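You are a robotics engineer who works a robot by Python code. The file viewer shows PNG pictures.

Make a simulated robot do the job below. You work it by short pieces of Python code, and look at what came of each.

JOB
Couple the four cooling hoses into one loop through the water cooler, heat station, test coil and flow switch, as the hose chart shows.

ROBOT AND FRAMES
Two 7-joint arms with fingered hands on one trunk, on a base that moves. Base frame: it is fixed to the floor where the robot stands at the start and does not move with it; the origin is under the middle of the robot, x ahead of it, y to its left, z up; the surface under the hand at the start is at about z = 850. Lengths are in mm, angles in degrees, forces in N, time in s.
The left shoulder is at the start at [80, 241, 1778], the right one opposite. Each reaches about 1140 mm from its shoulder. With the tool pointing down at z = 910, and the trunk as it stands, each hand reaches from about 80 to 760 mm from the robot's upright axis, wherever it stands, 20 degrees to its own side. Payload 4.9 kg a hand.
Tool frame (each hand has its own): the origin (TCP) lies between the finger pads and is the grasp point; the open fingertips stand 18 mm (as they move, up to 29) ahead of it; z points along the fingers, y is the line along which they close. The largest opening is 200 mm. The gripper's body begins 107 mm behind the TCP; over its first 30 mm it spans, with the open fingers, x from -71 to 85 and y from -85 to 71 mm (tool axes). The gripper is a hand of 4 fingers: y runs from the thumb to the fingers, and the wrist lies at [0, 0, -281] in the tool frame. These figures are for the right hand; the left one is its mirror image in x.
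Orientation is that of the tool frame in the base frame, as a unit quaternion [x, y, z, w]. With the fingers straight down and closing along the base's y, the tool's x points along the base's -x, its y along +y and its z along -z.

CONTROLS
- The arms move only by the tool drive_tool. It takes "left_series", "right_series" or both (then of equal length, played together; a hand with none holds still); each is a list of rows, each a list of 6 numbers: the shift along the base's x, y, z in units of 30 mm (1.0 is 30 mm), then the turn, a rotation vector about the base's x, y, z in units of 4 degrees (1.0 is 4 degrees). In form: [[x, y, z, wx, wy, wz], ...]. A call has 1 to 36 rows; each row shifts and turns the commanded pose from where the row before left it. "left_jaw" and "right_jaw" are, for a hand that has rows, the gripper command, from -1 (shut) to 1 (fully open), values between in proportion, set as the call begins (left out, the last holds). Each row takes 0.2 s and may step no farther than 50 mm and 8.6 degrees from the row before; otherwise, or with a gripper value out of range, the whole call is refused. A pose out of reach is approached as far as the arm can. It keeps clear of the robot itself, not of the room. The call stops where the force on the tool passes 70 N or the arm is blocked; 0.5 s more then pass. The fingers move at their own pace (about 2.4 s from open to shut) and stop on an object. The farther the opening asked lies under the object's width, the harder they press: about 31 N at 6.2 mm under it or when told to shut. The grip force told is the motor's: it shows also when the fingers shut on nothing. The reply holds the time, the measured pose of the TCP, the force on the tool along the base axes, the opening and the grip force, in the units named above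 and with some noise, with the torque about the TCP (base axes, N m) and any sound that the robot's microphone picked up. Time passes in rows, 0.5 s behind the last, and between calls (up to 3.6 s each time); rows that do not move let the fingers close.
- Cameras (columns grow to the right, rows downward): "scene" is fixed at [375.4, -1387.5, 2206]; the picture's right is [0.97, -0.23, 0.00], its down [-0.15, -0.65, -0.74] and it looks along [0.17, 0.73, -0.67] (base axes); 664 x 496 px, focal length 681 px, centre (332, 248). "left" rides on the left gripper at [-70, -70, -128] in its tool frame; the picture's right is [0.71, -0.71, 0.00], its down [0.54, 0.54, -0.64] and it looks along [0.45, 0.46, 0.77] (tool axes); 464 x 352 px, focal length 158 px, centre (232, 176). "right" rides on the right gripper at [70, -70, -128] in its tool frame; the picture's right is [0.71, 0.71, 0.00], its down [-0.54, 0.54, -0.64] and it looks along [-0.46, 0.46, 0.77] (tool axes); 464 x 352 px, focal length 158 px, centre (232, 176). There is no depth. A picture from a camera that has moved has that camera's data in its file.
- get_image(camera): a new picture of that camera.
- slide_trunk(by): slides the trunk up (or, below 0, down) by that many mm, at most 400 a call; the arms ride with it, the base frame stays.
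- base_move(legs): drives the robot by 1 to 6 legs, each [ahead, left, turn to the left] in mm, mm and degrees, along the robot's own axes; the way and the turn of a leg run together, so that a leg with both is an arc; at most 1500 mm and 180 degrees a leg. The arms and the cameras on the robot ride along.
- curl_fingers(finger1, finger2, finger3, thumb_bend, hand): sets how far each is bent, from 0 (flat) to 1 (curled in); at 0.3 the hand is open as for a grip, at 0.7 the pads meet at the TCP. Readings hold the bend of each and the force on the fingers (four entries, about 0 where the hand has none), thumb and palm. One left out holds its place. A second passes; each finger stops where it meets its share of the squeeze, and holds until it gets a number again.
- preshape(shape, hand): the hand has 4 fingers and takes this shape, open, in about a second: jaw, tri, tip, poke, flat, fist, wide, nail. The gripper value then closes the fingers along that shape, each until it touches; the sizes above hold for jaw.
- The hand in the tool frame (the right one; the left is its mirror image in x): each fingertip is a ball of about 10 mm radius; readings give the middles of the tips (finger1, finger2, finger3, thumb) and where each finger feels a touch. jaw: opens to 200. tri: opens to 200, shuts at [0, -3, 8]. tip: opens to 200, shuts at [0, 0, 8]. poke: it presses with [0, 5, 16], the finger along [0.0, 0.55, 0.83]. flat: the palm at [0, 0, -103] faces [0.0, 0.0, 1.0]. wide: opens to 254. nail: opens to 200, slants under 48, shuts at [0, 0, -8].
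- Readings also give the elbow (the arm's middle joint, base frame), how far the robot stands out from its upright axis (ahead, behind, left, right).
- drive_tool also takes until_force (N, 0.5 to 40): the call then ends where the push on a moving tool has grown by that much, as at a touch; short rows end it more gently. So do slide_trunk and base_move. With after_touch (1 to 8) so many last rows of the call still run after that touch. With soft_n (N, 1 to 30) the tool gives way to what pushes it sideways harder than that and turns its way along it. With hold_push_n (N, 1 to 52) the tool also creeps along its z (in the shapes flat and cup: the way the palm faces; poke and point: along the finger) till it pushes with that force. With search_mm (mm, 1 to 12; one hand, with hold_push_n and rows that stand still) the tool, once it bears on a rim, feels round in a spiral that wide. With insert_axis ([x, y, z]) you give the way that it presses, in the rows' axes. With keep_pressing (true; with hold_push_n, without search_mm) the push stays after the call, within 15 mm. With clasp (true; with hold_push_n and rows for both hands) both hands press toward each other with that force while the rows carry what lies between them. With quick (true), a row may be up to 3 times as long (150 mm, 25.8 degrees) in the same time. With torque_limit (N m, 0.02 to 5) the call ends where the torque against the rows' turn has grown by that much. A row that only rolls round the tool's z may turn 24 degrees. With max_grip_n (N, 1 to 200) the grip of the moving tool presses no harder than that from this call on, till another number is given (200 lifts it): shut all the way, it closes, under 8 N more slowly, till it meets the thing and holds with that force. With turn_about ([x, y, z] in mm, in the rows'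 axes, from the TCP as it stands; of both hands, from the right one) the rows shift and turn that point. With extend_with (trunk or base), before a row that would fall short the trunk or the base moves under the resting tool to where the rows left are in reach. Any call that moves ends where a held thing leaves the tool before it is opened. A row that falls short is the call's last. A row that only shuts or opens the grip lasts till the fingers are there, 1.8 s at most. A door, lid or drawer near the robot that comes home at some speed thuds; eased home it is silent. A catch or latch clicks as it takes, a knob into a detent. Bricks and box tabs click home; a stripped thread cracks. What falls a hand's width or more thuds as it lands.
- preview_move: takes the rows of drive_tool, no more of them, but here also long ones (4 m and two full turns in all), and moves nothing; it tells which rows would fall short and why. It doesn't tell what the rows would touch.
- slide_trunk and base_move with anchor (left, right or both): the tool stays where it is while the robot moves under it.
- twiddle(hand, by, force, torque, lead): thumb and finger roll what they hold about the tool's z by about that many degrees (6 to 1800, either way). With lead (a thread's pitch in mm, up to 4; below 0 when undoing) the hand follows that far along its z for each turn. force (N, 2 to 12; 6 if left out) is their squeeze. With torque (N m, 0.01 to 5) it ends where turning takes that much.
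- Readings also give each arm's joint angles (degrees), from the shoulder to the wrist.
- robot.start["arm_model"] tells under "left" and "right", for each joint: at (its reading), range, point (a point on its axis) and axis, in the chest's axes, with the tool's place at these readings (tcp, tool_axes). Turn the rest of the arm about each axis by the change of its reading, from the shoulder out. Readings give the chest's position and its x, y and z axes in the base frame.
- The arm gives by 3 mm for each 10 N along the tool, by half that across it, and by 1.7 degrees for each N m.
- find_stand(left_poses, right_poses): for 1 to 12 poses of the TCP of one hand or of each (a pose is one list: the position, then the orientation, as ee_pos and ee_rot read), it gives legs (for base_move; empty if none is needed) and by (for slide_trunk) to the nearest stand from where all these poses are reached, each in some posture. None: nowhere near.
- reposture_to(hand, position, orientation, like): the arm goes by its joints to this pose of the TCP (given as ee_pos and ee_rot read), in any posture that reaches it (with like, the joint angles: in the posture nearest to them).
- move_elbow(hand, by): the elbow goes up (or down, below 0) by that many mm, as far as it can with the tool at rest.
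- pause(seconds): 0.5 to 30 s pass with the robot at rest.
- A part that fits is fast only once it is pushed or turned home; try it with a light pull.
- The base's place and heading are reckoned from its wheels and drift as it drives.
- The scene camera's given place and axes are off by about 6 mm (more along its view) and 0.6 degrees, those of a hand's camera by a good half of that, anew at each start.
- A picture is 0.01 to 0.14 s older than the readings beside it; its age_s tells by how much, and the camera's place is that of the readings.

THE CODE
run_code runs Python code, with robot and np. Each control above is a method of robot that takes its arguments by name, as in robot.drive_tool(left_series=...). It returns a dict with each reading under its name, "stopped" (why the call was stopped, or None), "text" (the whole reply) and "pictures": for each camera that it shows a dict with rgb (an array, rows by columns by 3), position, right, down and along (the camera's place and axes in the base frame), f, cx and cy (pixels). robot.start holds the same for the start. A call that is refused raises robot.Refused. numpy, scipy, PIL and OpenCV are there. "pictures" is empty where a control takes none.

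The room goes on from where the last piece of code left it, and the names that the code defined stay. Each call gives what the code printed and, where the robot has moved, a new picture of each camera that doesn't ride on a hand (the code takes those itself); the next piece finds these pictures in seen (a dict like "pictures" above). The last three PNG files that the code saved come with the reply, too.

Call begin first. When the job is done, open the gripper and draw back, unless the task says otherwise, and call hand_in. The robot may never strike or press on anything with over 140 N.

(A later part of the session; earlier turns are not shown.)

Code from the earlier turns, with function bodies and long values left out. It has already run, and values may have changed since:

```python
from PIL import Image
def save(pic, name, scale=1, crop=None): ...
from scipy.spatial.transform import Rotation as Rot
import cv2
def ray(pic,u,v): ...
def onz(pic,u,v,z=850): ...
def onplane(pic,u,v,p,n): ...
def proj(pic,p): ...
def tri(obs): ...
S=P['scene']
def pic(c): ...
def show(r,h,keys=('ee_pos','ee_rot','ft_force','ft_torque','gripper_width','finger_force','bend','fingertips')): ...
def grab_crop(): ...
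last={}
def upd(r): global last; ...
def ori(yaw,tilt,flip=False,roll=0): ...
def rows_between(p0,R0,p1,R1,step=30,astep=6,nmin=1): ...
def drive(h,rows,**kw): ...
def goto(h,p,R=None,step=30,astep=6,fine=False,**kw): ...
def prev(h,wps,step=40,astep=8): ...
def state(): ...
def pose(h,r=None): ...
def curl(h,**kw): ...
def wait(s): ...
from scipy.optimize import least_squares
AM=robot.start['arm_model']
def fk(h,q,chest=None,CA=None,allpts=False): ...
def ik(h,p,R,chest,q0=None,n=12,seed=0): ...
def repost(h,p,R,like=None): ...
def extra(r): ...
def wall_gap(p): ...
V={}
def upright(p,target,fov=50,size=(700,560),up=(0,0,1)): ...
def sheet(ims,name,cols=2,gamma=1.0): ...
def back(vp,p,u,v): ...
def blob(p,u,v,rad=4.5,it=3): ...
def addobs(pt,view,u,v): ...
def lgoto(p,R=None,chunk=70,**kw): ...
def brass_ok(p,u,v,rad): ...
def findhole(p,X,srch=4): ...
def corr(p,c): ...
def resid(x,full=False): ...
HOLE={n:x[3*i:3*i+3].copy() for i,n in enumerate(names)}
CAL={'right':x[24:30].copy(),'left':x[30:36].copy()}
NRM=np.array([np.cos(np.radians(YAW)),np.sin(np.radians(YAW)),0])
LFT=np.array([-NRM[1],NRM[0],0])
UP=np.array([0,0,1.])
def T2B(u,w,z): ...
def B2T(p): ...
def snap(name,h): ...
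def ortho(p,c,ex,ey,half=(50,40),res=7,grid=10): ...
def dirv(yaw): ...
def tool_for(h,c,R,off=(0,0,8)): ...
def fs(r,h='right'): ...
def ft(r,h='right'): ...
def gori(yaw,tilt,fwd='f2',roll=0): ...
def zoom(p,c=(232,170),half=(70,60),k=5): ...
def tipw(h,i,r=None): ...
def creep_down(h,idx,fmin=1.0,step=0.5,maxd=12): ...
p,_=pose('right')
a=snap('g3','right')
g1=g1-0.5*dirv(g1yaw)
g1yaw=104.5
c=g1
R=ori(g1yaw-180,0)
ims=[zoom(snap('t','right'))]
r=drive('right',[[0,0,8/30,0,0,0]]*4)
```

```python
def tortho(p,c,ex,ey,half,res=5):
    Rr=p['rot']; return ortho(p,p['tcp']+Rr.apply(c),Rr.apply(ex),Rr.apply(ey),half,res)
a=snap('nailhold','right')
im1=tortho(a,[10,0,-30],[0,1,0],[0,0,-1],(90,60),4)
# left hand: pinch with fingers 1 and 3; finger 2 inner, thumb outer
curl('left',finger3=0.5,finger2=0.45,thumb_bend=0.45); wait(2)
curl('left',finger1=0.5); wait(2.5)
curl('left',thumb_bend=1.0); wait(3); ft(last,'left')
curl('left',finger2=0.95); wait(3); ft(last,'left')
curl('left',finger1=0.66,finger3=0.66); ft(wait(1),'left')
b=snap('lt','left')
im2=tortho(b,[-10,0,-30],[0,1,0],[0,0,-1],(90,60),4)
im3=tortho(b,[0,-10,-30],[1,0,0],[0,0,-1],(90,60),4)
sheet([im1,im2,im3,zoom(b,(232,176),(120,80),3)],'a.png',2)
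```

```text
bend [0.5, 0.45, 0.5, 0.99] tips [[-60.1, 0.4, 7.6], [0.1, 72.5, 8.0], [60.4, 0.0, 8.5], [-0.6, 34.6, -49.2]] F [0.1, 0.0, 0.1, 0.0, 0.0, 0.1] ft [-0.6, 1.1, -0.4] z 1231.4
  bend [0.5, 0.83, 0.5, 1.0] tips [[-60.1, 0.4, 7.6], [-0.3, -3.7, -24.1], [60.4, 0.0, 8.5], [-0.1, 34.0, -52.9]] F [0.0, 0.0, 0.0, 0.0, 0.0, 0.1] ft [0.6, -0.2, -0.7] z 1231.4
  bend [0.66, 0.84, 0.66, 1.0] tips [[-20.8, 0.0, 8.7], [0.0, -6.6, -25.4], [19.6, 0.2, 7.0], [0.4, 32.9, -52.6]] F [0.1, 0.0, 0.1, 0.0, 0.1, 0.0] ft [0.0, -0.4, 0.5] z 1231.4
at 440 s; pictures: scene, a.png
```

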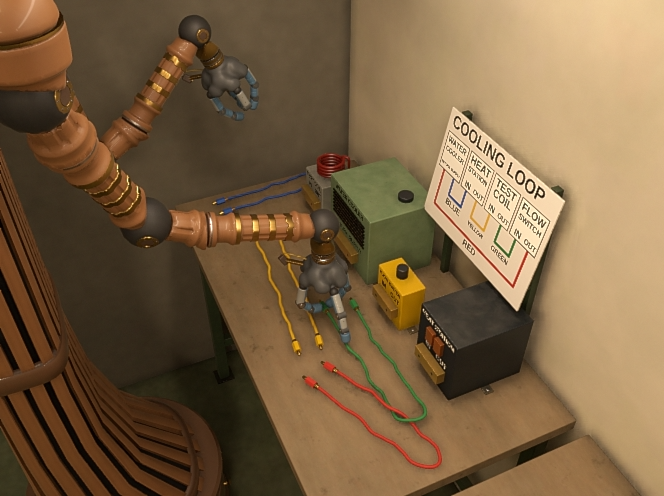

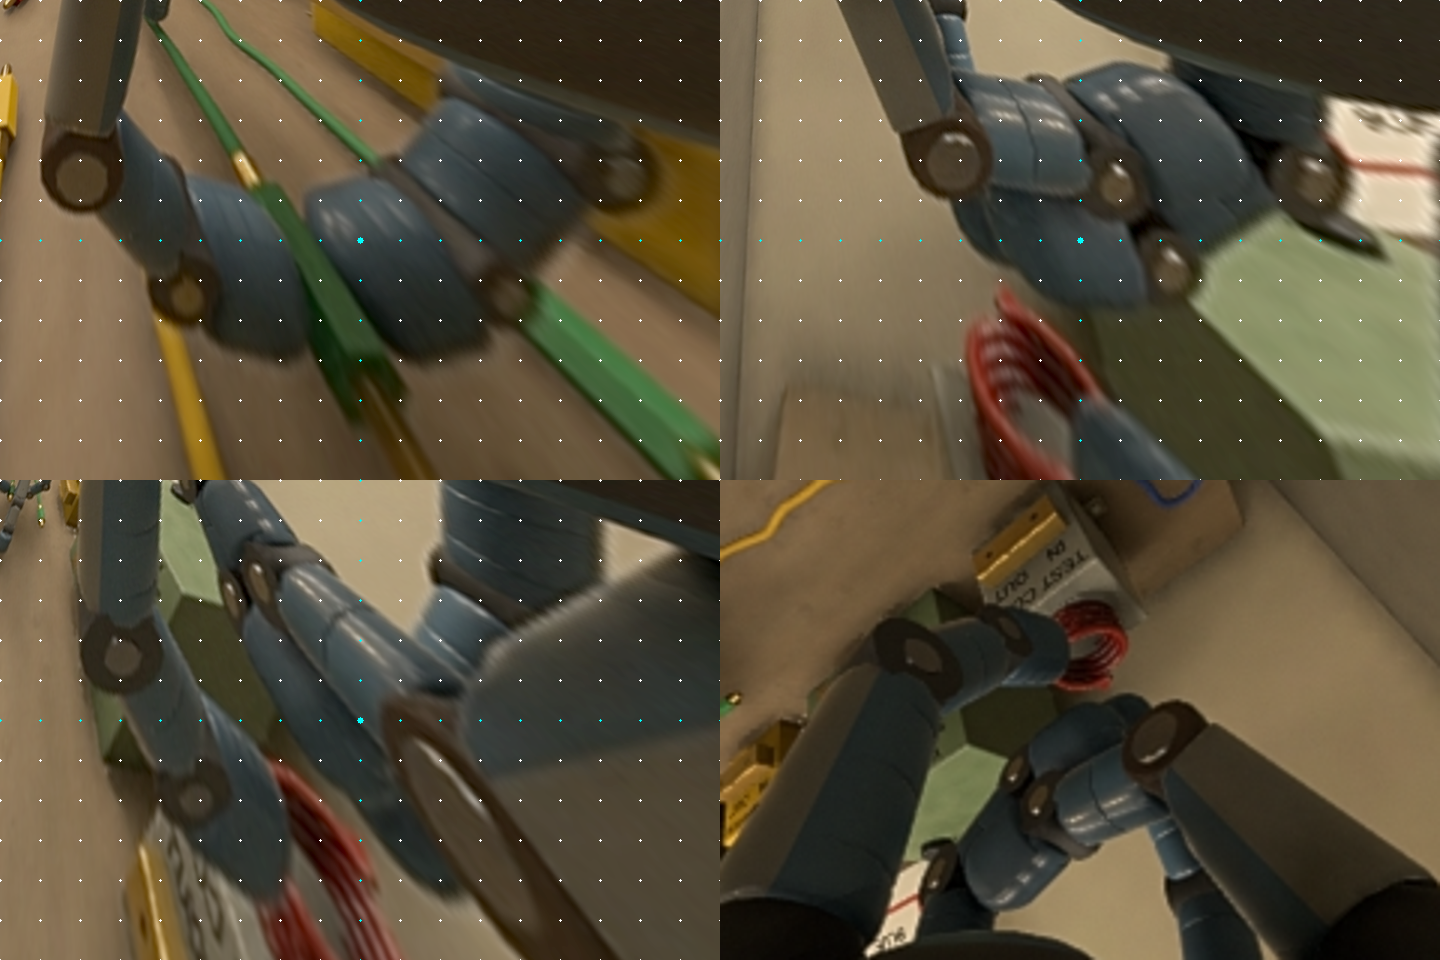

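```python
def segd(p1,q1,p2,q2):
    s=np.linspace(0,1,15)[:,None]; A=p1+(q1-p1)*s; d=q2-p2
    t=np.clip(((A-p2)@d)/(d@d+1e-9),0,1)[:,None]; return np.linalg.norm(A-(p2+d*t),axis=1).min()
def chain(pts,ax,rads=(12,11,11.5)):
    Pn=[np.array([ax[0]*r,ax[1]*r,z],float) for r,z in pts]; return [(Pn[i],Pn[i+1],rads[i]) for i in range(3)]
def body(sx): return [(np.array([0,0,-140.]),np.array([0,0,-141.]),55),(np.array([0,0,-160.]),np.array([0,0,-290.]),45),(np.array([70.*sx,-70,-128]),np.array([30.*sx,-30,-160]),17)]+[(np.array([55.*a,55.*b,-118]),np.array([40.*a,40.*b,-150]),20) for a,b in((1,0),(-1,0),(0,1),(0,-1))]
def giver_model(sx,tip=15,spare=0.22):
    o=tip-15; n=[(57,-114),(67+o*.6,-47),(41+o*.9,-17),(tip,-8)]
    sp=[(57,-114),(97,-58),(113,-22),(122,4)] if spare>0.1 else [(57,-114),(102,-62),(128,-32),(145,-12)]
    return chain(n,(0,1))+chain(n,(0,-1))+chain(sp,(1,0))+chain(sp,(-1,0))+body(sx)
def taker_model(sx,tip=17):
    o=tip-20; n=[(57,-114),(58+o*.55,-46),(40+o*.8,-10),(tip,8)]
    return chain(n,(1,0))+chain(n,(-1,0))+chain([(57,-114),(35,-49),(-3,-41),(-24,-60)],(0,1))+chain([(57,-114),(38,-47),(6,-23),(-20,-23)],(0,-1))+body(sx)
def place(m,p,R): return [(R.apply(a)+p,R.apply(b)+p,r) for a,b,r in m]
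def mind(m1,m2):
    best=(1e9,)
    for i,(a,b,r) in enumerate(m1):
        for j,(c,d,s) in enumerate(m2):
            x=segd(a,b,c,d)-r-s
            if x<best[0]: best=(round(x,1),i,j)
    return best
def RX(d): return Rot.from_euler('x',d,degrees=True)
for gflip in (False,True):
 for tilt in (30,38):
  for phi in (75,90,105,120,150,180):
    row=[]
    for gx,tx in ((9,-5),(11,-6),(13,-6),(22,-3)):
        G=place(giver_model(1),np.array([gx,0,0.]),ori(0,0,gflip))
        Rt=RX(-phi)*gori(0,tilt)
        row.append((mind(G,place(taker_model(-1,17),np.array([tx,0,0])-Rt.apply([0,0,5]),Rt)),mind(G,place(taker_model(-1,24),np.array([tx,0,0])-Rt.apply([0,0,5]),Rt))[0]))
    if not gflip or phi==90: print(gflip,tilt,phi,row)
sheet([tortho(a,[0,0,0],[1,0,0],[0,0,-1],(50,30),7)],'a.png',1)
```

```text
False 30 75 [((np.float64(-11.2), 2, 11), np.float64(-11.2)), ((np.float64(-8.4), 2, 11), np.float64(-8.4)), ((np.float64(-6.5), 2, 11), np.float64(-6.5)), ((np.float64(-0.7), 2, 11), np.float64(-0.7))]
False 30 90 [((np.float64(-5.5), 2, 11), np.float64(-5.5)), ((np.float64(-3.5), 2, 11), np.float64(-3.5)), ((np.float64(-2.1), 2, 11), np.float64(-2.1)), ((np.float64(2.7), 2, 11), np.float64(2.7))]
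False 30 105 [((np.float64(-2.7), 2, 5), np.float64(0.1)), ((np.float64(-0.8), 2, 5), np.float64(1.9)), ((np.float64(0.7), 2, 5), np.float64(3.2)), ((np.float64(5.4), 2, 5), np.float64(7.5))]
False 30 120 [((np.float64(-5.8), 2, 5), np.float64(-3.5)), ((np.float64(-3.5), 2, 5), np.float64(-1.4)), ((np.float64(-1.9), 2, 5), np.float64(0.1)), ((np.float64(3.3), 2, 5), np.float64(4.9))]
False 30 150 [((np.float64(-10.1), 2, 5), np.float64(-9.7)), ((np.float64(-7.2), 2, 5), np.float64(-6.9)), ((np.float64(-5.2), 2, 5), np.float64(-4.9)), ((np.float64(0.7), 2, 5), np.float64(0.9))]
False 30 180 [((np.float64(-9.2), 5, 2), np.float64(-8.1)), ((np.float64(-6.5), 2, 5), np.float64(-5.5)), ((np.float64(-4.6), 2, 5), np.float64(-3.7)), ((np.float64(1.2), 5, 2), np.float64(1.9))]
False 38 75 [((np.float64(-6.7), 2, 11), np.float64(-6.7)), ((np.float64(-4.0), 5, 5), np.float64(-3.8)), ((np.float64(-2.4), 5, 5), np.float64(-1.9)), ((np.float64(2.8), 5, 5), np.float64(4.0))]
False 38 90 [((np.float64(-3.3), 5, 5), np.float64(-2.2)), ((np.float64(-1.3), 5, 5), np.float64(0.1)), ((np.float64(0.1), 5, 5), np.float64(1.7)), ((np.float64(4.9), 5, 5), np.float64(6.9))]
False 38 105 [((np.float64(-3.1), 2, 5), np.float64(-0.2)), ((np.float64(-1.2), 2, 5), np.float64(1.5)), ((np.float64(0.3), 2, 5), np.float64(2.8)), ((np.float64(5.0), 2, 5), np.float64(7.1))]
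False 38 120 [((np.float64(-6.2), 2, 5), np.float64(-3.8)), ((np.float64(-3.9), 2, 5), np.float64(-1.8)), ((np.float64(-2.3), 2, 5), np.float64(-0.3)), ((np.float64(2.9), 2, 5), np.float64(4.5))]
False 38 150 [((np.float64(-10.5), 2, 5), np.float64(-10.1)), ((np.float64(-7.6), 2, 5), np.float64(-7.3)), ((np.float64(-5.6), 2, 5), np.float64(-5.3)), ((np.float64(0.3), 2, 5), np.float64(0.5))]
False 38 180 [((np.float64(-9.5), 2, 5), np.float64(-8.3)), ((np.float64(-6.7), 5, 2), np.float64(-5.7)), ((np.float64(-4.8), 5, 2), np.float64(-3.9)), ((np.float64(0.9), 2, 5), np.float64(1.6))]
True 30 90 [((np.float64(-5.5), 5, 11), np.float64(-5.5)), ((np.float64(-3.5), 5, 11), np.float64(-3.5)), ((np.float64(-2.1), 5, 11), np.float64(-2.1)), ((np.float64(2.7), 5, 11), np.float64(2.7))]
True 38 90 [((np.float64(-3.3), 2, 5), np.float64(-2.2)), ((np.float64(-1.3), 2, 5), np.float64(0.1)), ((np.float64(0.1), 2, 5), np.float64(1.7)), ((np.float64(4.9), 2, 5), np.float64(6.9))]
at 440 s; pictures: a.png
```

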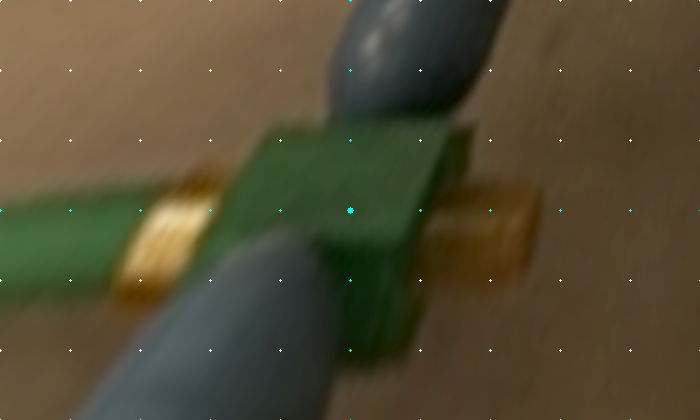

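```python
def giver_model(sx,tip=15,spare=0.22):
    o=tip-15; n=[(57,-114),(67+o*.6,-44),(41+o*.9,-14),(tip,-8)]
    sp=[(57,-114),(97,-58),(113,-22),(122,4)] if spare>0.1 else [(57,-114),(102,-62),(128,-32),(145,-12)]
    rr=(11.5,10.5,10.5)
    return chain(n,(0,1),rr)+chain(n,(0,-1),rr)+chain(sp,(1,0),rr)+chain(sp,(-1,0),rr)+body(sx)
def taker_model(sx,tip=17):
    o=tip-20; n=[(57,-114),(58+o*.55,-43),(40+o*.8,-8),(tip,8)]; rr=(11.5,10.5,10.5)
    return chain(n,(1,0),rr)+chain(n,(-1,0),rr)+chain([(57,-114),(35,-47),(-3,-41),(-24,-60)],(0,1),rr)+chain([(57,-114),(38,-45),(6,-22),(-20,-23)],(0,-1),rr)+body(sx)
for tilt in (30,35):
  for phi in (80,90,100):
    row=[]
    for gx,tx in ((0,-8),(6,-5),(8,-4),(9,-5),(11,-5)):
        G=place(giver_model(1),np.array([gx,0,4.]),ori(0,0))
        Rt=RX(-phi)*gori(0,tilt)
        row.append((mind(G,place(taker_model(-1,17),np.array([tx,0,0])-Rt.apply([0,0,6]),Rt)),mind(G,place(taker_model(-1,24),np.array([tx,0,0])-Rt.apply([0,0,6]),Rt))[0]))
    print(tilt,phi,[(float(a[0]),a[1],a[2],float(b)) for a,b in row])
def ik(h,p,R,dz=0,q0=None,n=6,seed=0):
    chest=np.array(last['chest position'])+[0,0,dz]; CA=np.array(last['chest axes']).T
    rg=np.array(AM[h]['range']); mid=rg.mean(1); hw=(rg[:,1]-rg[:,0])/2
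    rs=np.random.RandomState(seed); out=[]
    def f(q):
        a,b=fk(h,q,chest,CA); return np.r_[(a-p),(b*R.inv()).as_rotvec()*300,3*((q-mid)/hw)**3]
    for i in range(n if q0 is None else 1):
        s=mid+hw*rs.uniform(-.7,.7,7) if q0 is None else np.clip(q0,rg[:,0]+1,rg[:,1]-1)
        o=least_squares(f,s,bounds=(rg[:,0],rg[:,1]),max_nfev=60)
        e=np.linalg.norm(o.fun[:6]); out.append((float(round(e,1)),round(float(np.min(hw-abs(o.x-mid))),0),np.round(o.x),np.round(B2T(fk(h,o.x,chest,CA,True)[3])),o.cost))
    out.sort(key=lambda x:x[4]); return out
def about(ax,d): return Rot.from_rotvec(np.radians(d)*np.array(ax,float))
ST=T2B(600,-100,940)
for yaw in (11,45):
  for name,h,R_ in [('giver R','right',about(dirv(yaw),45)*ori(yaw,0)),('giver R flip','right',about(dirv(yaw),45)*ori(yaw,0,True)),('taker L','left',about(dirv(yaw),-45)*gori(yaw,32)),
                    ('giver L','left',about(dirv(yaw),-45)*ori(yaw,0)),('giver L flip','left',about(dirv(yaw),-45)*ori(yaw,0,True)),('taker R','right',about(dirv(yaw),45)*gori(yaw,32))]:
    print(yaw,name,B2T(ST-R_.apply([0,0,281])),ik(h,ST,R_,n=4)[0][:4])
```

```text
30 80 [(-9.6, 2, 11, -9.6), (-7.9, 2, 11, -7.9), (-7.3, 2, 11, -7.3), (-5.9, 2, 11, -5.9), (-4.4, 2, 11, -4.4)]
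30 90 [(-5.2, 5, 5, -4.0), (-3.6, 5, 5, -2.8), (-3.1, 5, 5, -2.4), (-1.8, 5, 5, -1.3), (-0.4, 5, 5, -0.1)]
30 100 [(-5.1, 2, 5, -2.3), (-3.4, 2, 5, -1.0), (-2.8, 2, 5, -0.5), (-1.5, 2, 5, 0.6), (-0.1, 2, 5, 1.9)]
35 80 [(-7.9, 2, 11, -7.9), (-6.0, 5, 5, -5.8), (-5.3, 5, 5, -5.1), (-3.9, 5, 5, -3.5), (-2.3, 5, 5, -1.8)]
35 90 [(-5.2, 5, 5, -2.8), (-3.7, 5, 5, -1.2), (-3.1, 5, 5, -0.7), (-1.8, 5, 5, 0.6), (-0.4, 5, 5, 2.0)]
35 100 [(-5.1, 2, 5, -2.5), (-3.5, 2, 5, -1.1), (-2.9, 2, 5, -0.6), (-1.6, 2, 5, 0.5), (-0.2, 2, 5, 1.8)]
11 giver R [ 598.99 -298.69 1138.7 ] (0.0, 60.0, array([ 36.,  33., -85.,  62., -97.,  52.,  99.]), array([ 272., -484., 1315.]))
11 giver R flip [ 598.99 -298.69 1138.7 ] (0.0, 47.0, array([ 21.,  19., -44.,  62.,  60., -68.,  93.]), array([ 223., -408., 1276.]))
11 taker L [ 451.95   69.26 1108.5 ] (0.0, 61.0, array([-22.,  -5.,  14.,  82.,  51., -44.,  -6.]), array([  62.,  119., 1241.]))
11 giver L [ 601.01   98.69 1138.7 ] (0.0, 41.0, array([ 27.,  17., -41.,  63.,  58., -74.,  87.]), array([ 213.,  160., 1273.]))
11 giver L flip [ 601.01   98.69 1138.7 ] (0.0, 59.0, array([ 45.,  33., -87.,  63., -96.,  56.,  94.]), array([ 258.,  252., 1315.]))
11 taker R [ 450.24 -267.75 1108.5 ] (0.0, 63.0, array([-18.,  -3.,   3.,  80.,  45., -38.,   2.]), array([  70., -367., 1241.]))
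45 giver R [ 710.27 -265.29 1138.7 ] (1.1, 12.0, array([ -1.,  48., -73.,  14., -72.,  75.,  53.]), array([ 392., -326., 1400.]))
45 giver R flip [ 710.27 -265.29 1138.7 ] (1.2, 11.0, array([ -8.,  44., -14.,  13.,  52., -81.,  52.]), array([ 388., -319., 1397.]))
45 taker L [ 382.61  -42.47 1108.5 ] (0.0, 54.0, array([ 20., -12., -35.,  86.,  -9., -23.,  64.]), array([   7.,   68., 1245.]))
45 giver L [ 489.73   65.29 1138.7 ] (0.0, 58.0, array([ 26.,  -1., -31.,  82.,  41., -57., 114.]), array([  90.,  104., 1242.]))
45 giver L flip [ 489.73   65.29 1138.7 ] (0.0, 25.0, array([ -30.,   -1.,   24.,   82., -139.,   56.,  114.]), array([  91.,  110., 1242.]))
45 taker R [ 569.65 -322.81 1108.5 ] (0.0, 49.0, array([ 12.,  13., -25.,  62.,  62., -66., -31.]), array([ 189., -385., 1262.]))
at 440 s; pictures: none, as the robot has not moved
```

```python
p,_=pose('right')
r=goto('right',[p[0],p[1],868],R); 
r=goto('right',[p[0],p[1],855],R,step=2,until_force=3); ft(r)
r=drive('right',[[0]*6]*5,right_jaw=-0.70); ft(r)
goto('right',[p[0],p[1],892],R); wait(.5)
a=snap('g3','right')
sheet([ortho(a,g1,dirv(g1yaw),dirv(g1yaw+90),(60,50),6)],'a.png',1)
```

```text
STOPPED stopped in row 3 (right hand): the force on the tool changed by as much as was asked; the commanded pose now lies on the row's line, as far along as the tool got
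  goto err [-0.5  0.4 14.4] 0.8 ["right joints allow a turn about the tool's z of: [210.0, -170.0]", 'stops so far: 1', "stopped in row 3 (right hand): the force on the tool changed by as much as was asked; the commanded pose now lies on the row's line, as far along as the tool got"]
  bend [0.22, 0.73, 0.23, 0.62] tips [[122.0, -0.2, 4.1], [-0.4, 15.1, -8.0], [-121.3, -0.5, 4.3], [-0.1, -15.1, -7.9]] F [0.0, 4.5, 0.0, 0.1, 4.2, 0.1] ft [-0.7, 1.4, 1.6] z 869.4
  bend [0.0, 0.7, 0.0, 0.59] tips [[146.7, 0.3, -12.7], [-0.3, 25.4, -8.2], [-145.3, 0.0, -13.4], [-0.1, -24.6, -7.4]] F [0.0, 0.0, 0.0, 0.0, 0.1, 0.0] ft [0.6, 0.1, -0.5] z 869.0
at 445 s; pictures: scene, a.png
```

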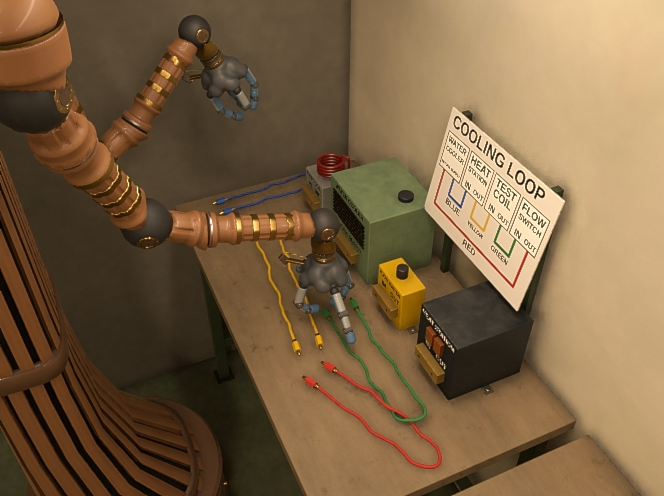

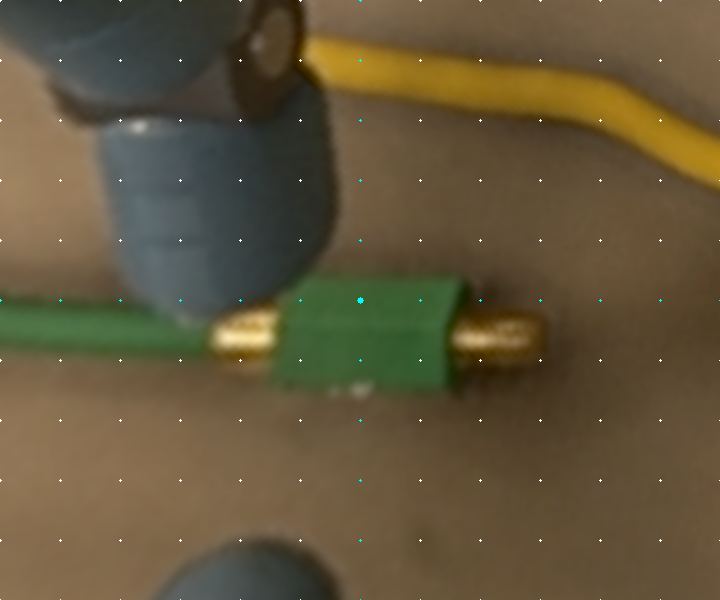

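```python
def nailpick(h,c,yaw,flip,gx=10,lift=32):
    R=ori(yaw,0,flip); c=np.array(c,float)+gx*dirv(yaw)
    goto(h,[c[0],c[1],885],R)
    goto(h,[c[0],c[1],867],R,fine=True)
    p0,R0=pose(h)
    r=upd(robot.drive_tool(**{h+'_series':rows_between(p0,R0,[c[0],c[1],848],R,1)},until_force=3)); print('touch',r[h+'_ee_pos'],c,r[h+'_finger forces'])
    if r[h+'_ee_pos'][2]>857.5: print('early touch'); return False
    r=drive(h,[[0]*6]*3,hold_push_n=3)
    r=drive(h,[[0]*6]*6,**{h+'_jaw':-1},max_grip_n=5,hold_push_n=3); ft(r,h)
    r=drive(h,[[0,0,8/30,0,0,0]]*(lift//8)); ft(r,h); print(r[h+'_gripper_width'],r[h+'_finger_force'])
    return not r['stopped'] and min(r[h+'_finger forces'][1],r[h+'_finger forces'][4])>1
g1=g1+2.5*dirv(g1yaw)-5.7*dirv(g1yaw+90); g1yaw=103
ok=nailpick('right',g1,g1yaw,True); print(ok)
ims=[tortho(snap('t','right'),[0,0,0],[1,0,0],[0,0,-1],(50,30),7)]
if ok:
    r=drive('right',[[0]*6]*4,max_grip_n=10); ft(r)
    ims.append(tortho(snap('t','right'),[0,0,0],[1,0,0],[0,0,-1],(50,30),7))
    ims.append(zoom(V['t']))
sheet(ims,'a.png',2)
```

```text
touch [638.6, -135.7, 856.0] [ 638.89 -134.61  857.4 ] [0.0, 0.0, 0.1, 0.0, 0.1, 0.0]
  bend [0.15, 0.73, 0.0, 0.63] tips [[130.7, 0.3, -1.2], [0.5, 14.9, -7.5], [-141.0, -1.4, -9.2], [-0.3, -15.2, -8.0]] F [2.4, 4.3, 0.0, 0.0, 4.0, 0.0] ft [0.4, -1.3, 4.6] z 857.7
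  bend [0.22, 0.73, 0.22, 0.63] tips [[122.2, 0.0, 3.4], [0.5, 14.9, -7.5], [-121.7, 0.0, 2.9], [-0.3, -15.2, -8.0]] F [0.1, 4.7, 0.0, 0.0, 4.2, 0.0] ft [0.4, -0.1, -0.3] z 888.0
10.4 5.2
True
  bend [0.26, 0.73, 0.25, 0.63] tips [[115.9, -0.1, 6.4], [-0.5, 13.7, -8.5], [-117.0, 0.2, 5.8], [-0.3, -15.2, -8.0]] F [0.1, 9.0, 0.1, 0.0, 8.7, 0.0] ft [0.6, -0.9, -0.2] z 887.9
at 456 s; pictures: scene, a.png
```

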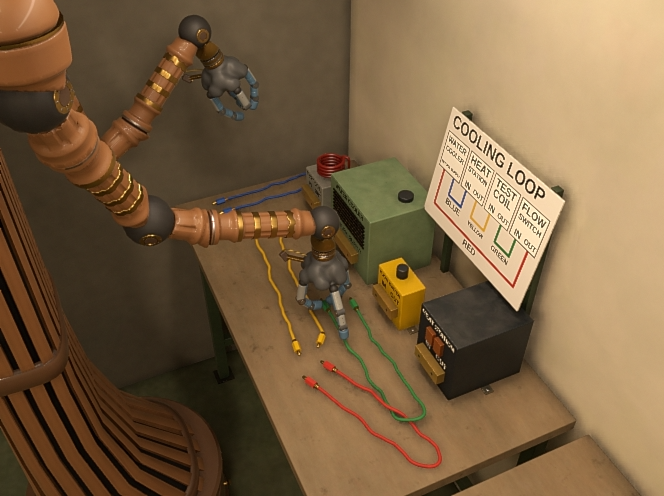

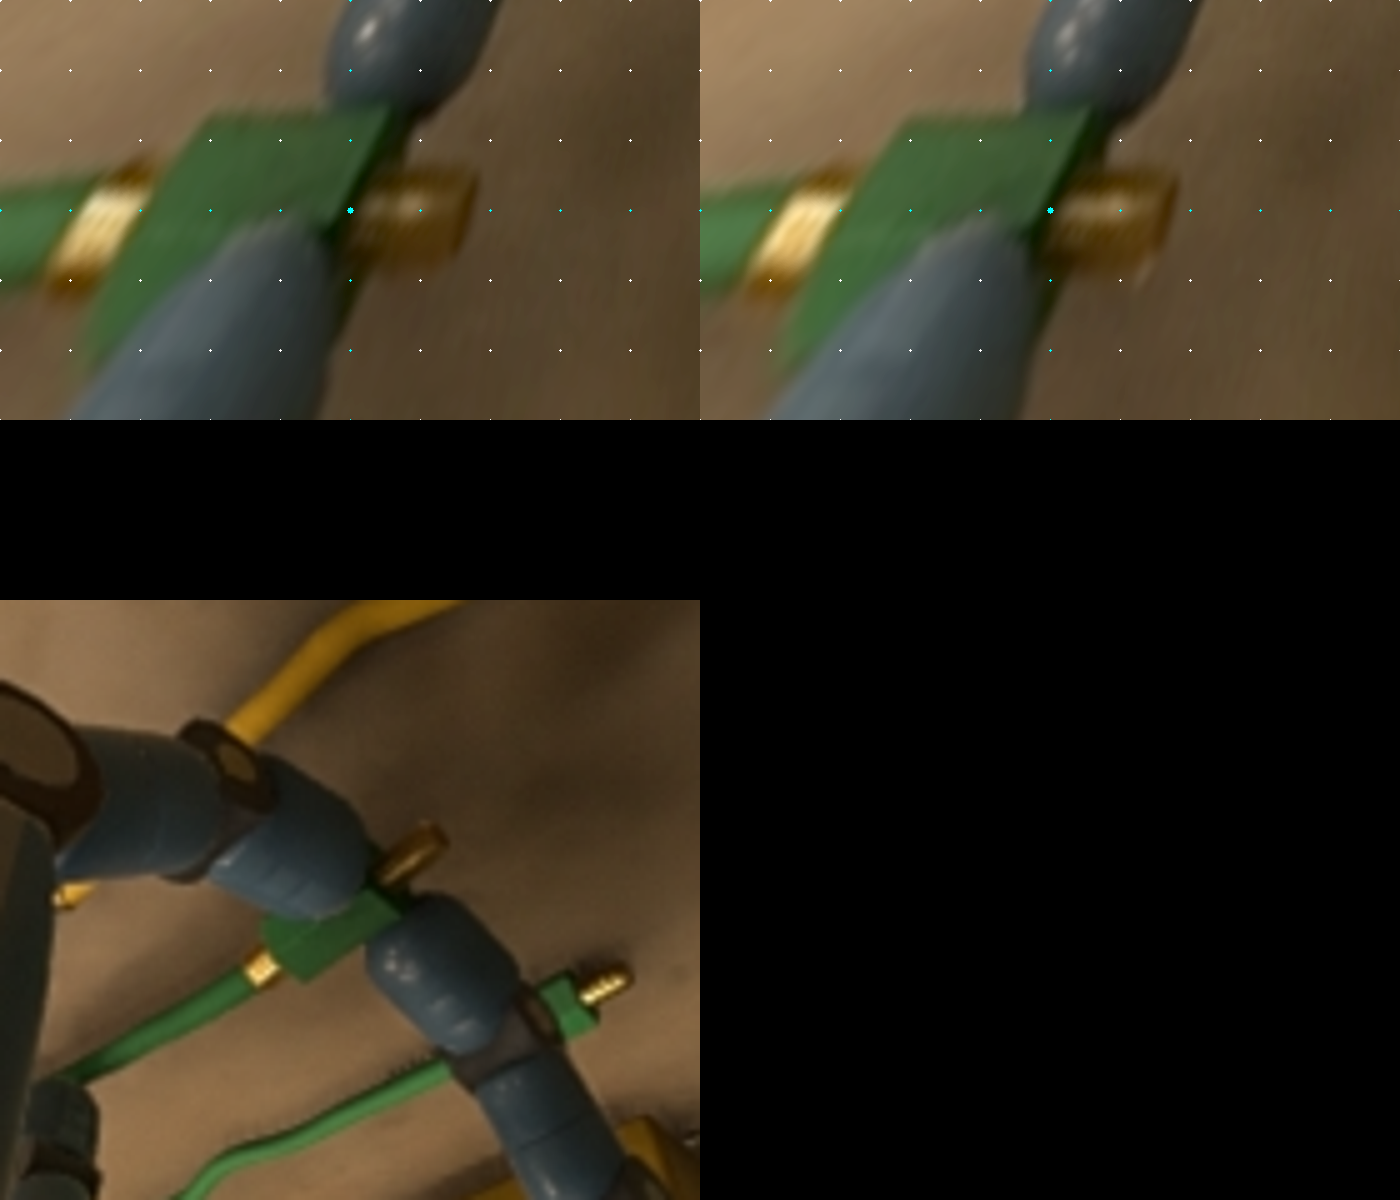

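```python
def tuck(h):
    curl(h,finger1=0.5,finger3=0.5); wait(1)
    b=last[h+'_bend']
    if b[1]>0.6 and b[3]>0.6:
        if b[1]<b[3]: curl(h,finger2=0.5)
        else: curl(h,thumb_bend=0.5)
        wait(2)
    curl(h,finger2=0.5,thumb_bend=0.5); wait(2.5)
    curl(h,finger2=1.0); wait(3)
    curl(h,thumb_bend=0.95); wait(3)
    curl(h,finger1=0.62,finger3=0.62); ft(wait(1),h)
tuck('left')
PY=30; ST=T2B(570,-130,945)
Rg=about(dirv(PY),30)*ori(PY,0,True); Rt=about(dirv(PY),-62)*gori(PY,32)
pg=ST-Rg.apply([-13,0,2.3])
p,_=pose('right'); goto('right',p+[0,0,60])
print(prev('right',[(pg,Rg)]))
r=goto('right',pg,Rg,step=15,astep=4,fine=True); ft(r); print(r['right_joint angles'],B2T(r['right_elbow']))
pt_=ST-4*dirv(PY)-Rt.apply([0,0,6])
print(prev('left',[(pt_-Rt.apply([0,0,200])+[0,0,60],Rt),(pt_-Rt.apply([0,0,60]),Rt),(pt_-Rt.apply([0,0,30]),Rt),(pt_-Rt.apply([0,0,15]),Rt),(pt_,Rt)]))
print(last['left_joint angles'],ik('left',pt_,Rt,n=3)[0])
```

```text
bend [0.62, 1.0, 0.62, 0.86] tips [[-30.7, -0.5, 8.2], [0.7, -24.6, -59.9], [29.8, -0.3, 8.2], [-0.2, 18.4, -22.6]] F [0.0, 0.1, 0.0, 0.0, 0.1, 0.1] ft [0.5, 0.7, -0.3] z 1231.4
every row is in reach
right fingertips at the last pose, as now bent (base frame): [[695.0, 50.0, 942.0], [604.0, -25.0, 948.0], [494.0, -66.0, 943.0], [592.0, -3.0, 962.0]]
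  bend [0.26, 0.73, 0.26, 0.63] tips [[115.2, 0.3, 7.3], [0.1, 15.3, -6.9], [-116.4, 0.0, 6.3], [-0.3, -15.2, -8.0]] F [0.0, 9.1, 0.0, 0.0, 9.4, 0.0] ft [-0.1, -0.3, 0.4] z 946.2
[-55.1, 41.1, 91.6, 66.5, -20.7, -91.1, 47.1] [ 256.5  -156.65 1349.4 ]
every row is in reach
left fingertips at the last pose, as now bent (base frame): [[589.0, -31.0, 971.0], [514.0, -12.0, 966.0], [575.0, -7.0, 918.0], [566.0, 10.0, 962.0]]
[-24.6, 5.1, 40.7, 127.5, -0.4, -106.3, -97.9] (0.0, 53.0, array([-14., -13.,  -2.,  82.,  78., -19., -12.]), array([  -3.,  125., 1245.]), np.float64(0.08628597876243477))
at 482 s; pictures: scene
```

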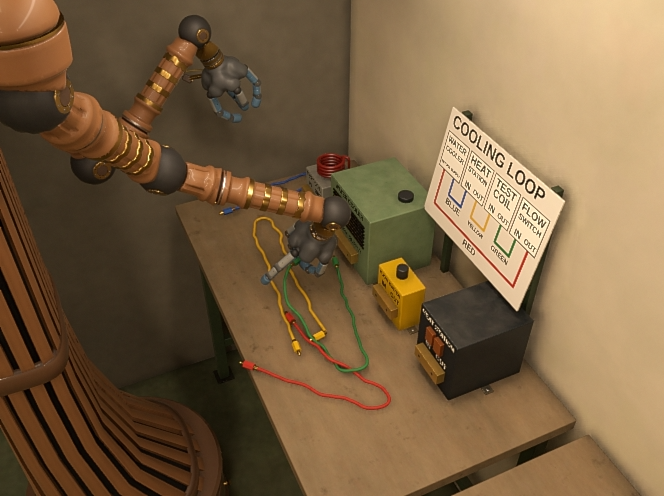

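```python
def topview(p,name=None,res=1.0,u=(300,800),w=(-850,420),z=854):
    c=T2B((u[0]+u[1])/2,(w[0]+w[1])/2,z)
    im=ortho(p,c,-LFT,NRM,((w[1]-w[0])/2,(u[1]-u[0])/2),res,grid=0).copy()
    for uu in range(int(np.ceil(u[0]/100))*100,u[1]+1,100):
        for ww in range(int(np.ceil(w[0]/100))*100,w[1]+1,100):
            x,y=int((w[1]-ww)*res),int((u[1]-uu)*res); cv2.circle(im,(x,y),2,(255,255,255),-1)
            if uu==int(np.ceil(u[0]/100))*100: cv2.putText(im,str(ww),(x-15,y-6),0,.4,(255,255,255),1)
        cv2.putText(im,str(uu),(2,int((u[1]-uu)*res)+4),0,.4,(255,255,255),1)
    if name: Image.fromarray(im).save(name)
    return im
# calibrate the scene camera on the holes seen in the first picture
s2=lambda x,y:(290+x/6,140+y/6)
so={'heatIN':s2(773,1295),'heatOUT':s2(849,1403),'flowIN':s2(515,930),'flowOUT':s2(579,1020),'coolSUP':s2(346,688),'coolRET':s2(267,578),'coilOUT':s2(131,385)}
spts=[(HOLE[k],v) for k,v in so.items()]+[(np.array([658.0,-147.8,857.4]),s2(250,1035)),(np.array([715,-131.4,857.4]),s2(365,990))]
def rs(c): return np.r_[np.concatenate([(proj(corr(S,c),X)-uv)/0.4 for X,uv in spts]),c[:3]/6,c[3:]/.6]
o=least_squares(rs,np.zeros(6)); CAL['scene']=o.x; print(o.x,np.round(o.fun[:18]*.4,1))
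s=snap('s','scene'); topview(s,'a.png',1.2)
save(s,'s.png',4,(200,190,440,440))
save(snap('t','right'),'r.png',2)
```

```text
[-3.24  0.98  2.31  0.64 -0.14 -0.11] [-0.1  0.  -0.3 -0.2 -0.  -0.2 -0.3 -0.4  0.1  0.3  0.3  0.2 -0.3 -0.7  0.4  0.6  0.2  0.4]
at 487 s; pictures: a.png, s.png, r.png
```

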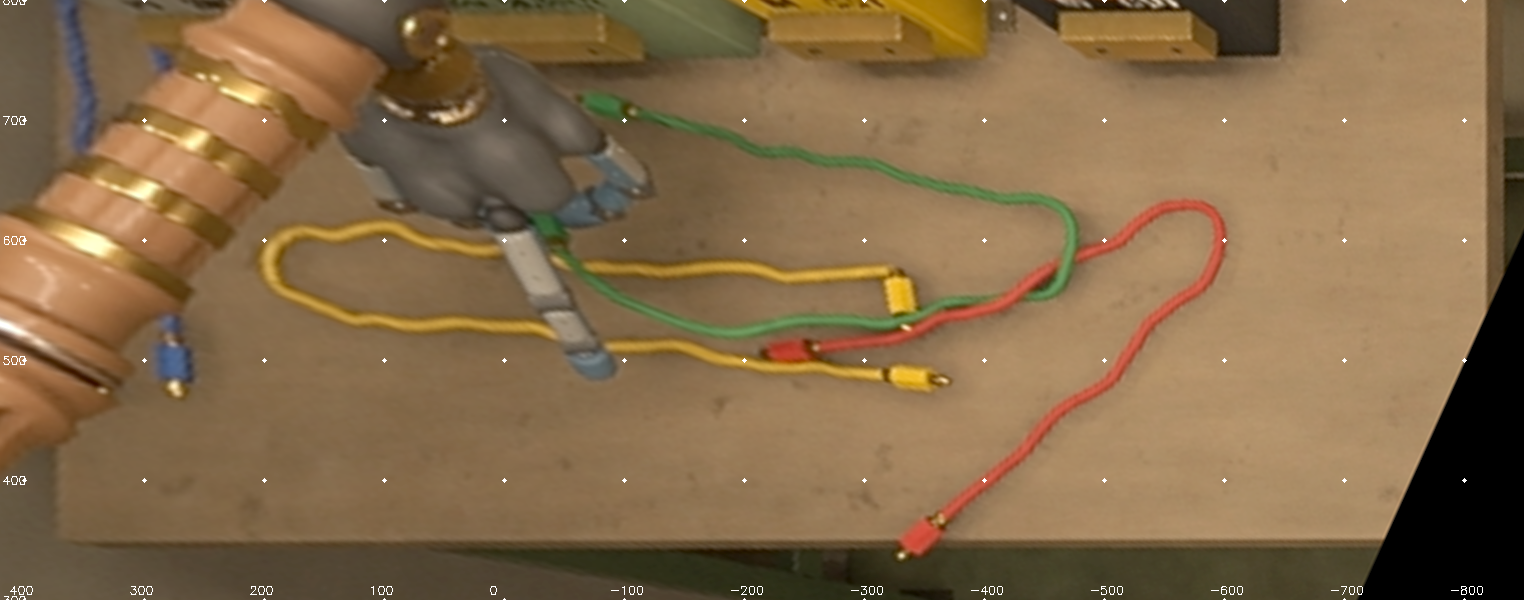

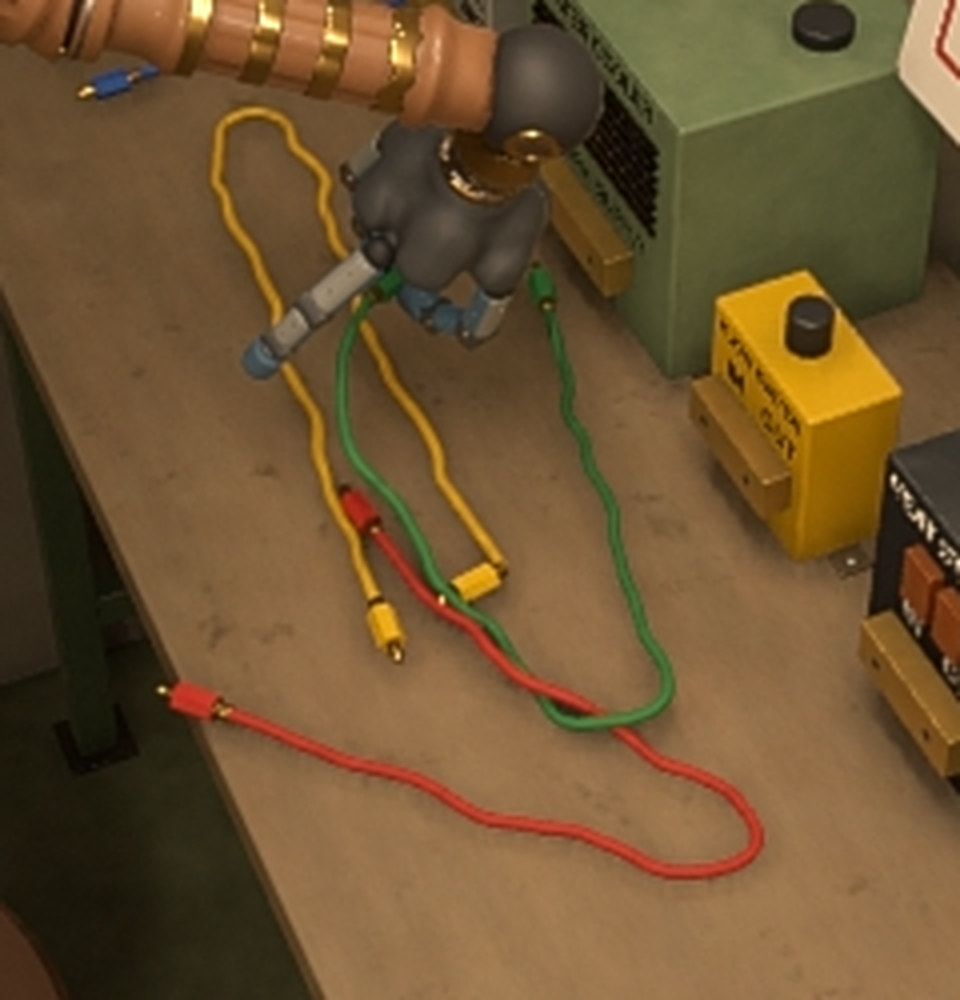

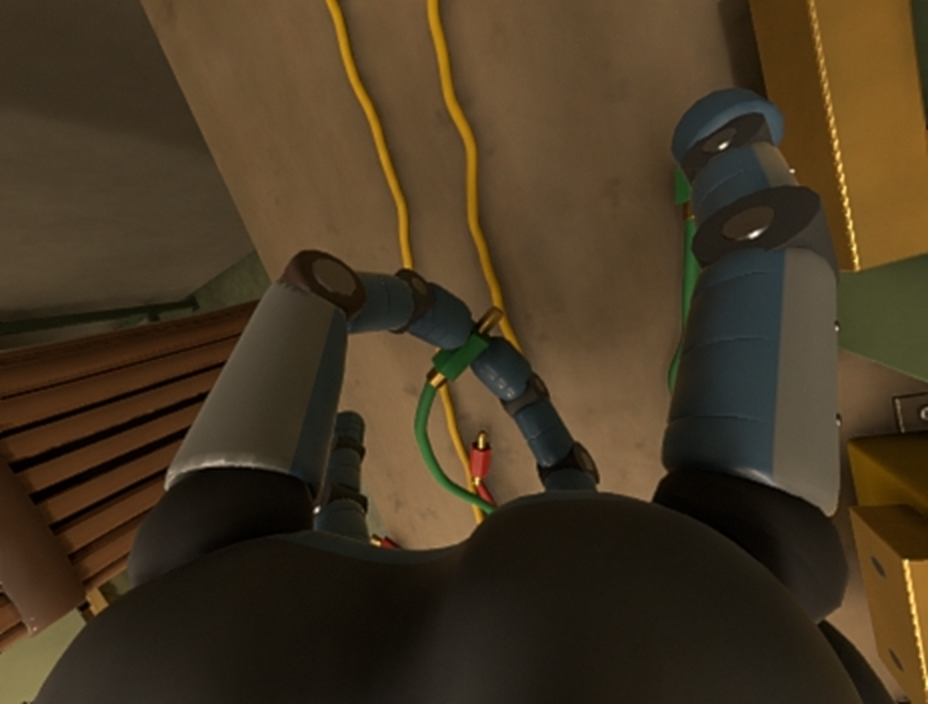

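```python
PV={}
def plugview(key,p,c,ax,res=7,half=(42,22),outline=True):
    ax=np.array(ax,float)/np.linalg.norm(ax); v=np.array(c)-p['position']; v/=np.linalg.norm(v)
    ey=np.cross(ax,v); ey/=np.linalg.norm(ey)
    PV[key]=(p,np.array(c,float),ax,ey)
    im=ortho(p,c,ax,ey,half,res,grid=0).copy()
    X=lambda a,b:(int(round((a+half[0])*res)),int(round((half[1]-b)*res)))
    if outline:
        for a0,a1,r in ((-24,-14,4.5),(-14,14,8.6),(14,28,3.5)):
            for a in np.arange(a0,a1+.1,2):
                for s in (-1,1): cv2.circle(im,X(a,s*r),1,(0,255,255),-1)
        for a in (-24,-14,0,14,28): cv2.drawMarker(im,X(a,0),(255,255,255),cv2.MARKER_CROSS,7,1)
    return im
def plugfit(reads,prior=None):
    """reads: {key:[(s, a, b),...]}: model point at s along the axis is seen at (a,b) mm; a=None: only b counts"""
    _,c0,ax0,_=PV[list(reads)[0]]; e1=np.cross(ax0,UP); e1/=np.linalg.norm(e1); e2=np.cross(e1,ax0)
    def mk(x): a=ax0+x[3]*e1+x[4]*e2; return c0+x[:3],a/np.linalg.norm(a)
    def f(x):
        c,a=mk(x); o=[]
        for k,L in reads.items():
            p,cc,axx,ey=PV[k]; n=np.cross(axx,ey)
            for s,aa,bb in L:
                d=c+a*s-p['position']; q=p['position']+d*((cc-p['position'])@n)/(d@n)-cc
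                if aa is not None: o.append((q@axx-aa)/.6)
                o.append((q@ey-bb)/.4)
        o+=list(x[:3]/6)+list(x[3:]/.2)
        if prior: o+=list(prior(c,a))
        return np.array(o)
    o=least_squares(f,np.zeros(5)); c,a=mk(o.x); print('fit',c,a,'shift',o.x[:3],'res',np.round(o.fun,1)); return c,a
def pxr(x,y,res=7,half=(42,22)): return x/res-half[0],half[1]-y/res
def inhand(h,c,a,r=None):
    p,R=pose(h,r); return R.inv().apply(c-p),R.inv().apply(a)
def world(h,ct,at,r=None):
    p,R=pose(h,r); return p+R.apply(ct),R.apply(at)
r=lgoto(pt_-Rt.apply([0,0,170])+[0,0,90],Rt); print(r['left_joint angles'],B2T(r['left_elbow']))
r=lgoto(pt_-Rt.apply([0,0,45]),Rt,fine=True); print(r['left_joint angles'],B2T(r['left_elbow'])); wait(.5)
c,ax=world('right',[-13,0,2.3],[1,0,0])
sheet([plugview('R',snap('a','right'),c,ax),plugview('L',snap('b','left'),c,ax),zoom(V['a'],(232,176),(98,52),3),zoom(V['b'],(232,150),(98,52),3)],'a.png',2)
```

```text
[-5.6, -37.2, 2.7, 120.0, 60.8, -35.0, 6.4] [-180.89  140.02 1308.8 ]
[-9.3, -19.2, -2.6, 89.7, 76.0, -22.1, -11.6] [ -51.8   129.24 1253.2 ]
at 508 s; pictures: scene, a.png
```

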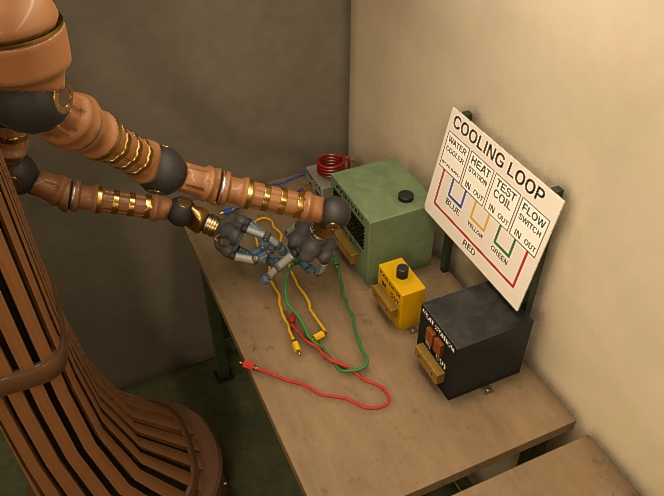

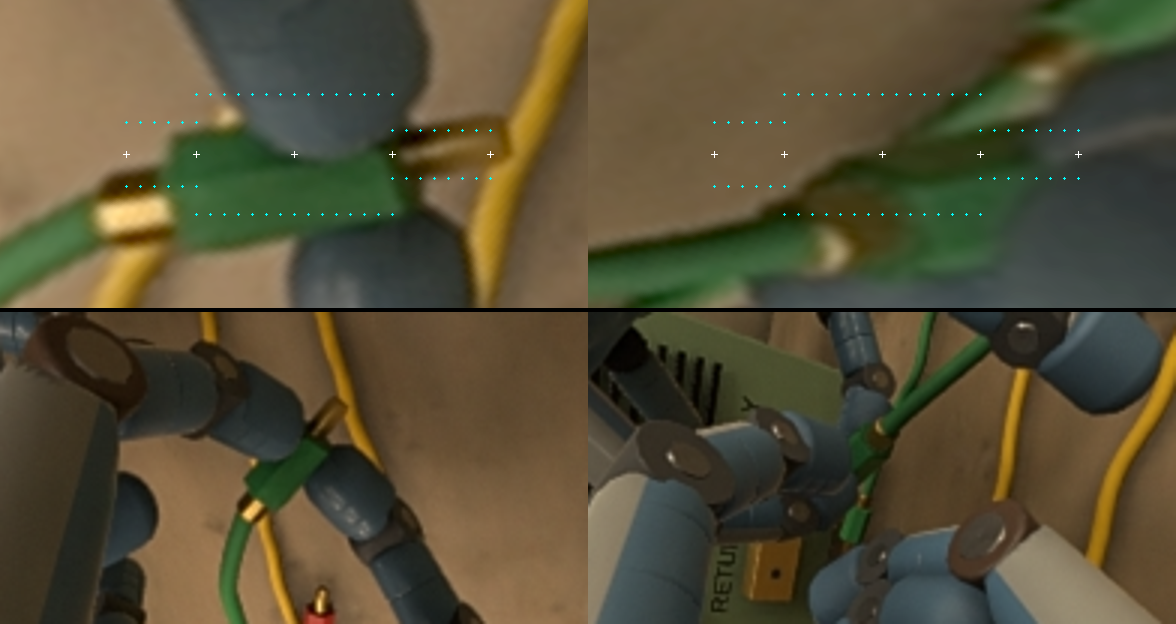

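```python
c,ax=plugfit({'R':[(28,*pxr(506,138)),(-24,*pxr(96,210)),(-14,*pxr(170,200))],'L':[(-24,*pxr(227,243))]})
print(inhand('right',c,ax))
def overlay(p,c,ax,k=6,half=45):
    """zoomed raw picture with the plug model drawn in"""
    u,v=proj(p,c); M=np.array([[1/k,0,u-.5-half+.5/k],[0,1/k,v-.5-half*.75+.5/k]])
    im=cv2.warpAffine(np.asarray(p['rgb']).astype(np.uint8),M,(2*half*k,int(1.5*half*k)),flags=cv2.INTER_CUBIC|cv2.WARP_INVERSE_MAP)
    im=np.clip((im/255.)**.75*255,0,255).astype(np.uint8)
    e1=np.cross(ax,UP); e1/=np.linalg.norm(e1); e2=np.cross(e1,ax)
    for s,rr,col in ((-24,4.5,(255,255,255)),(-14,8.8,(0,255,255)),(14,8.8,(0,255,255)),(28,3.5,(255,0,255))):
        for t in np.linspace(0,2*np.pi,int(rr*3),endpoint=False):
            q=(proj(p,c+ax*s+rr*(np.cos(t)*e1+np.sin(t)*e2))-[u-half,v-half*.75])*k
            cv2.circle(im,(int(q[0]),int(q[1])),1,col,-1)
    return im
sheet([overlay(V['a'],c,ax),overlay(V['b'],c,ax)],'a.png',2)
```

```text
fit [590.85 -15.74 954.66] [ 0.76  0.64 -0.11] shift [ 5.6  -0.38 10.43] res [-0.8 -0.5  0.1  0.7  1.7  2.  -1.1 -2.2  0.9 -0.1  1.7 -0.9 -0.6]
(array([-8.27, -2.51, -8.26]), array([ 0.98, -0.1 ,  0.19]))
at 508 s; pictures: a.png
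```

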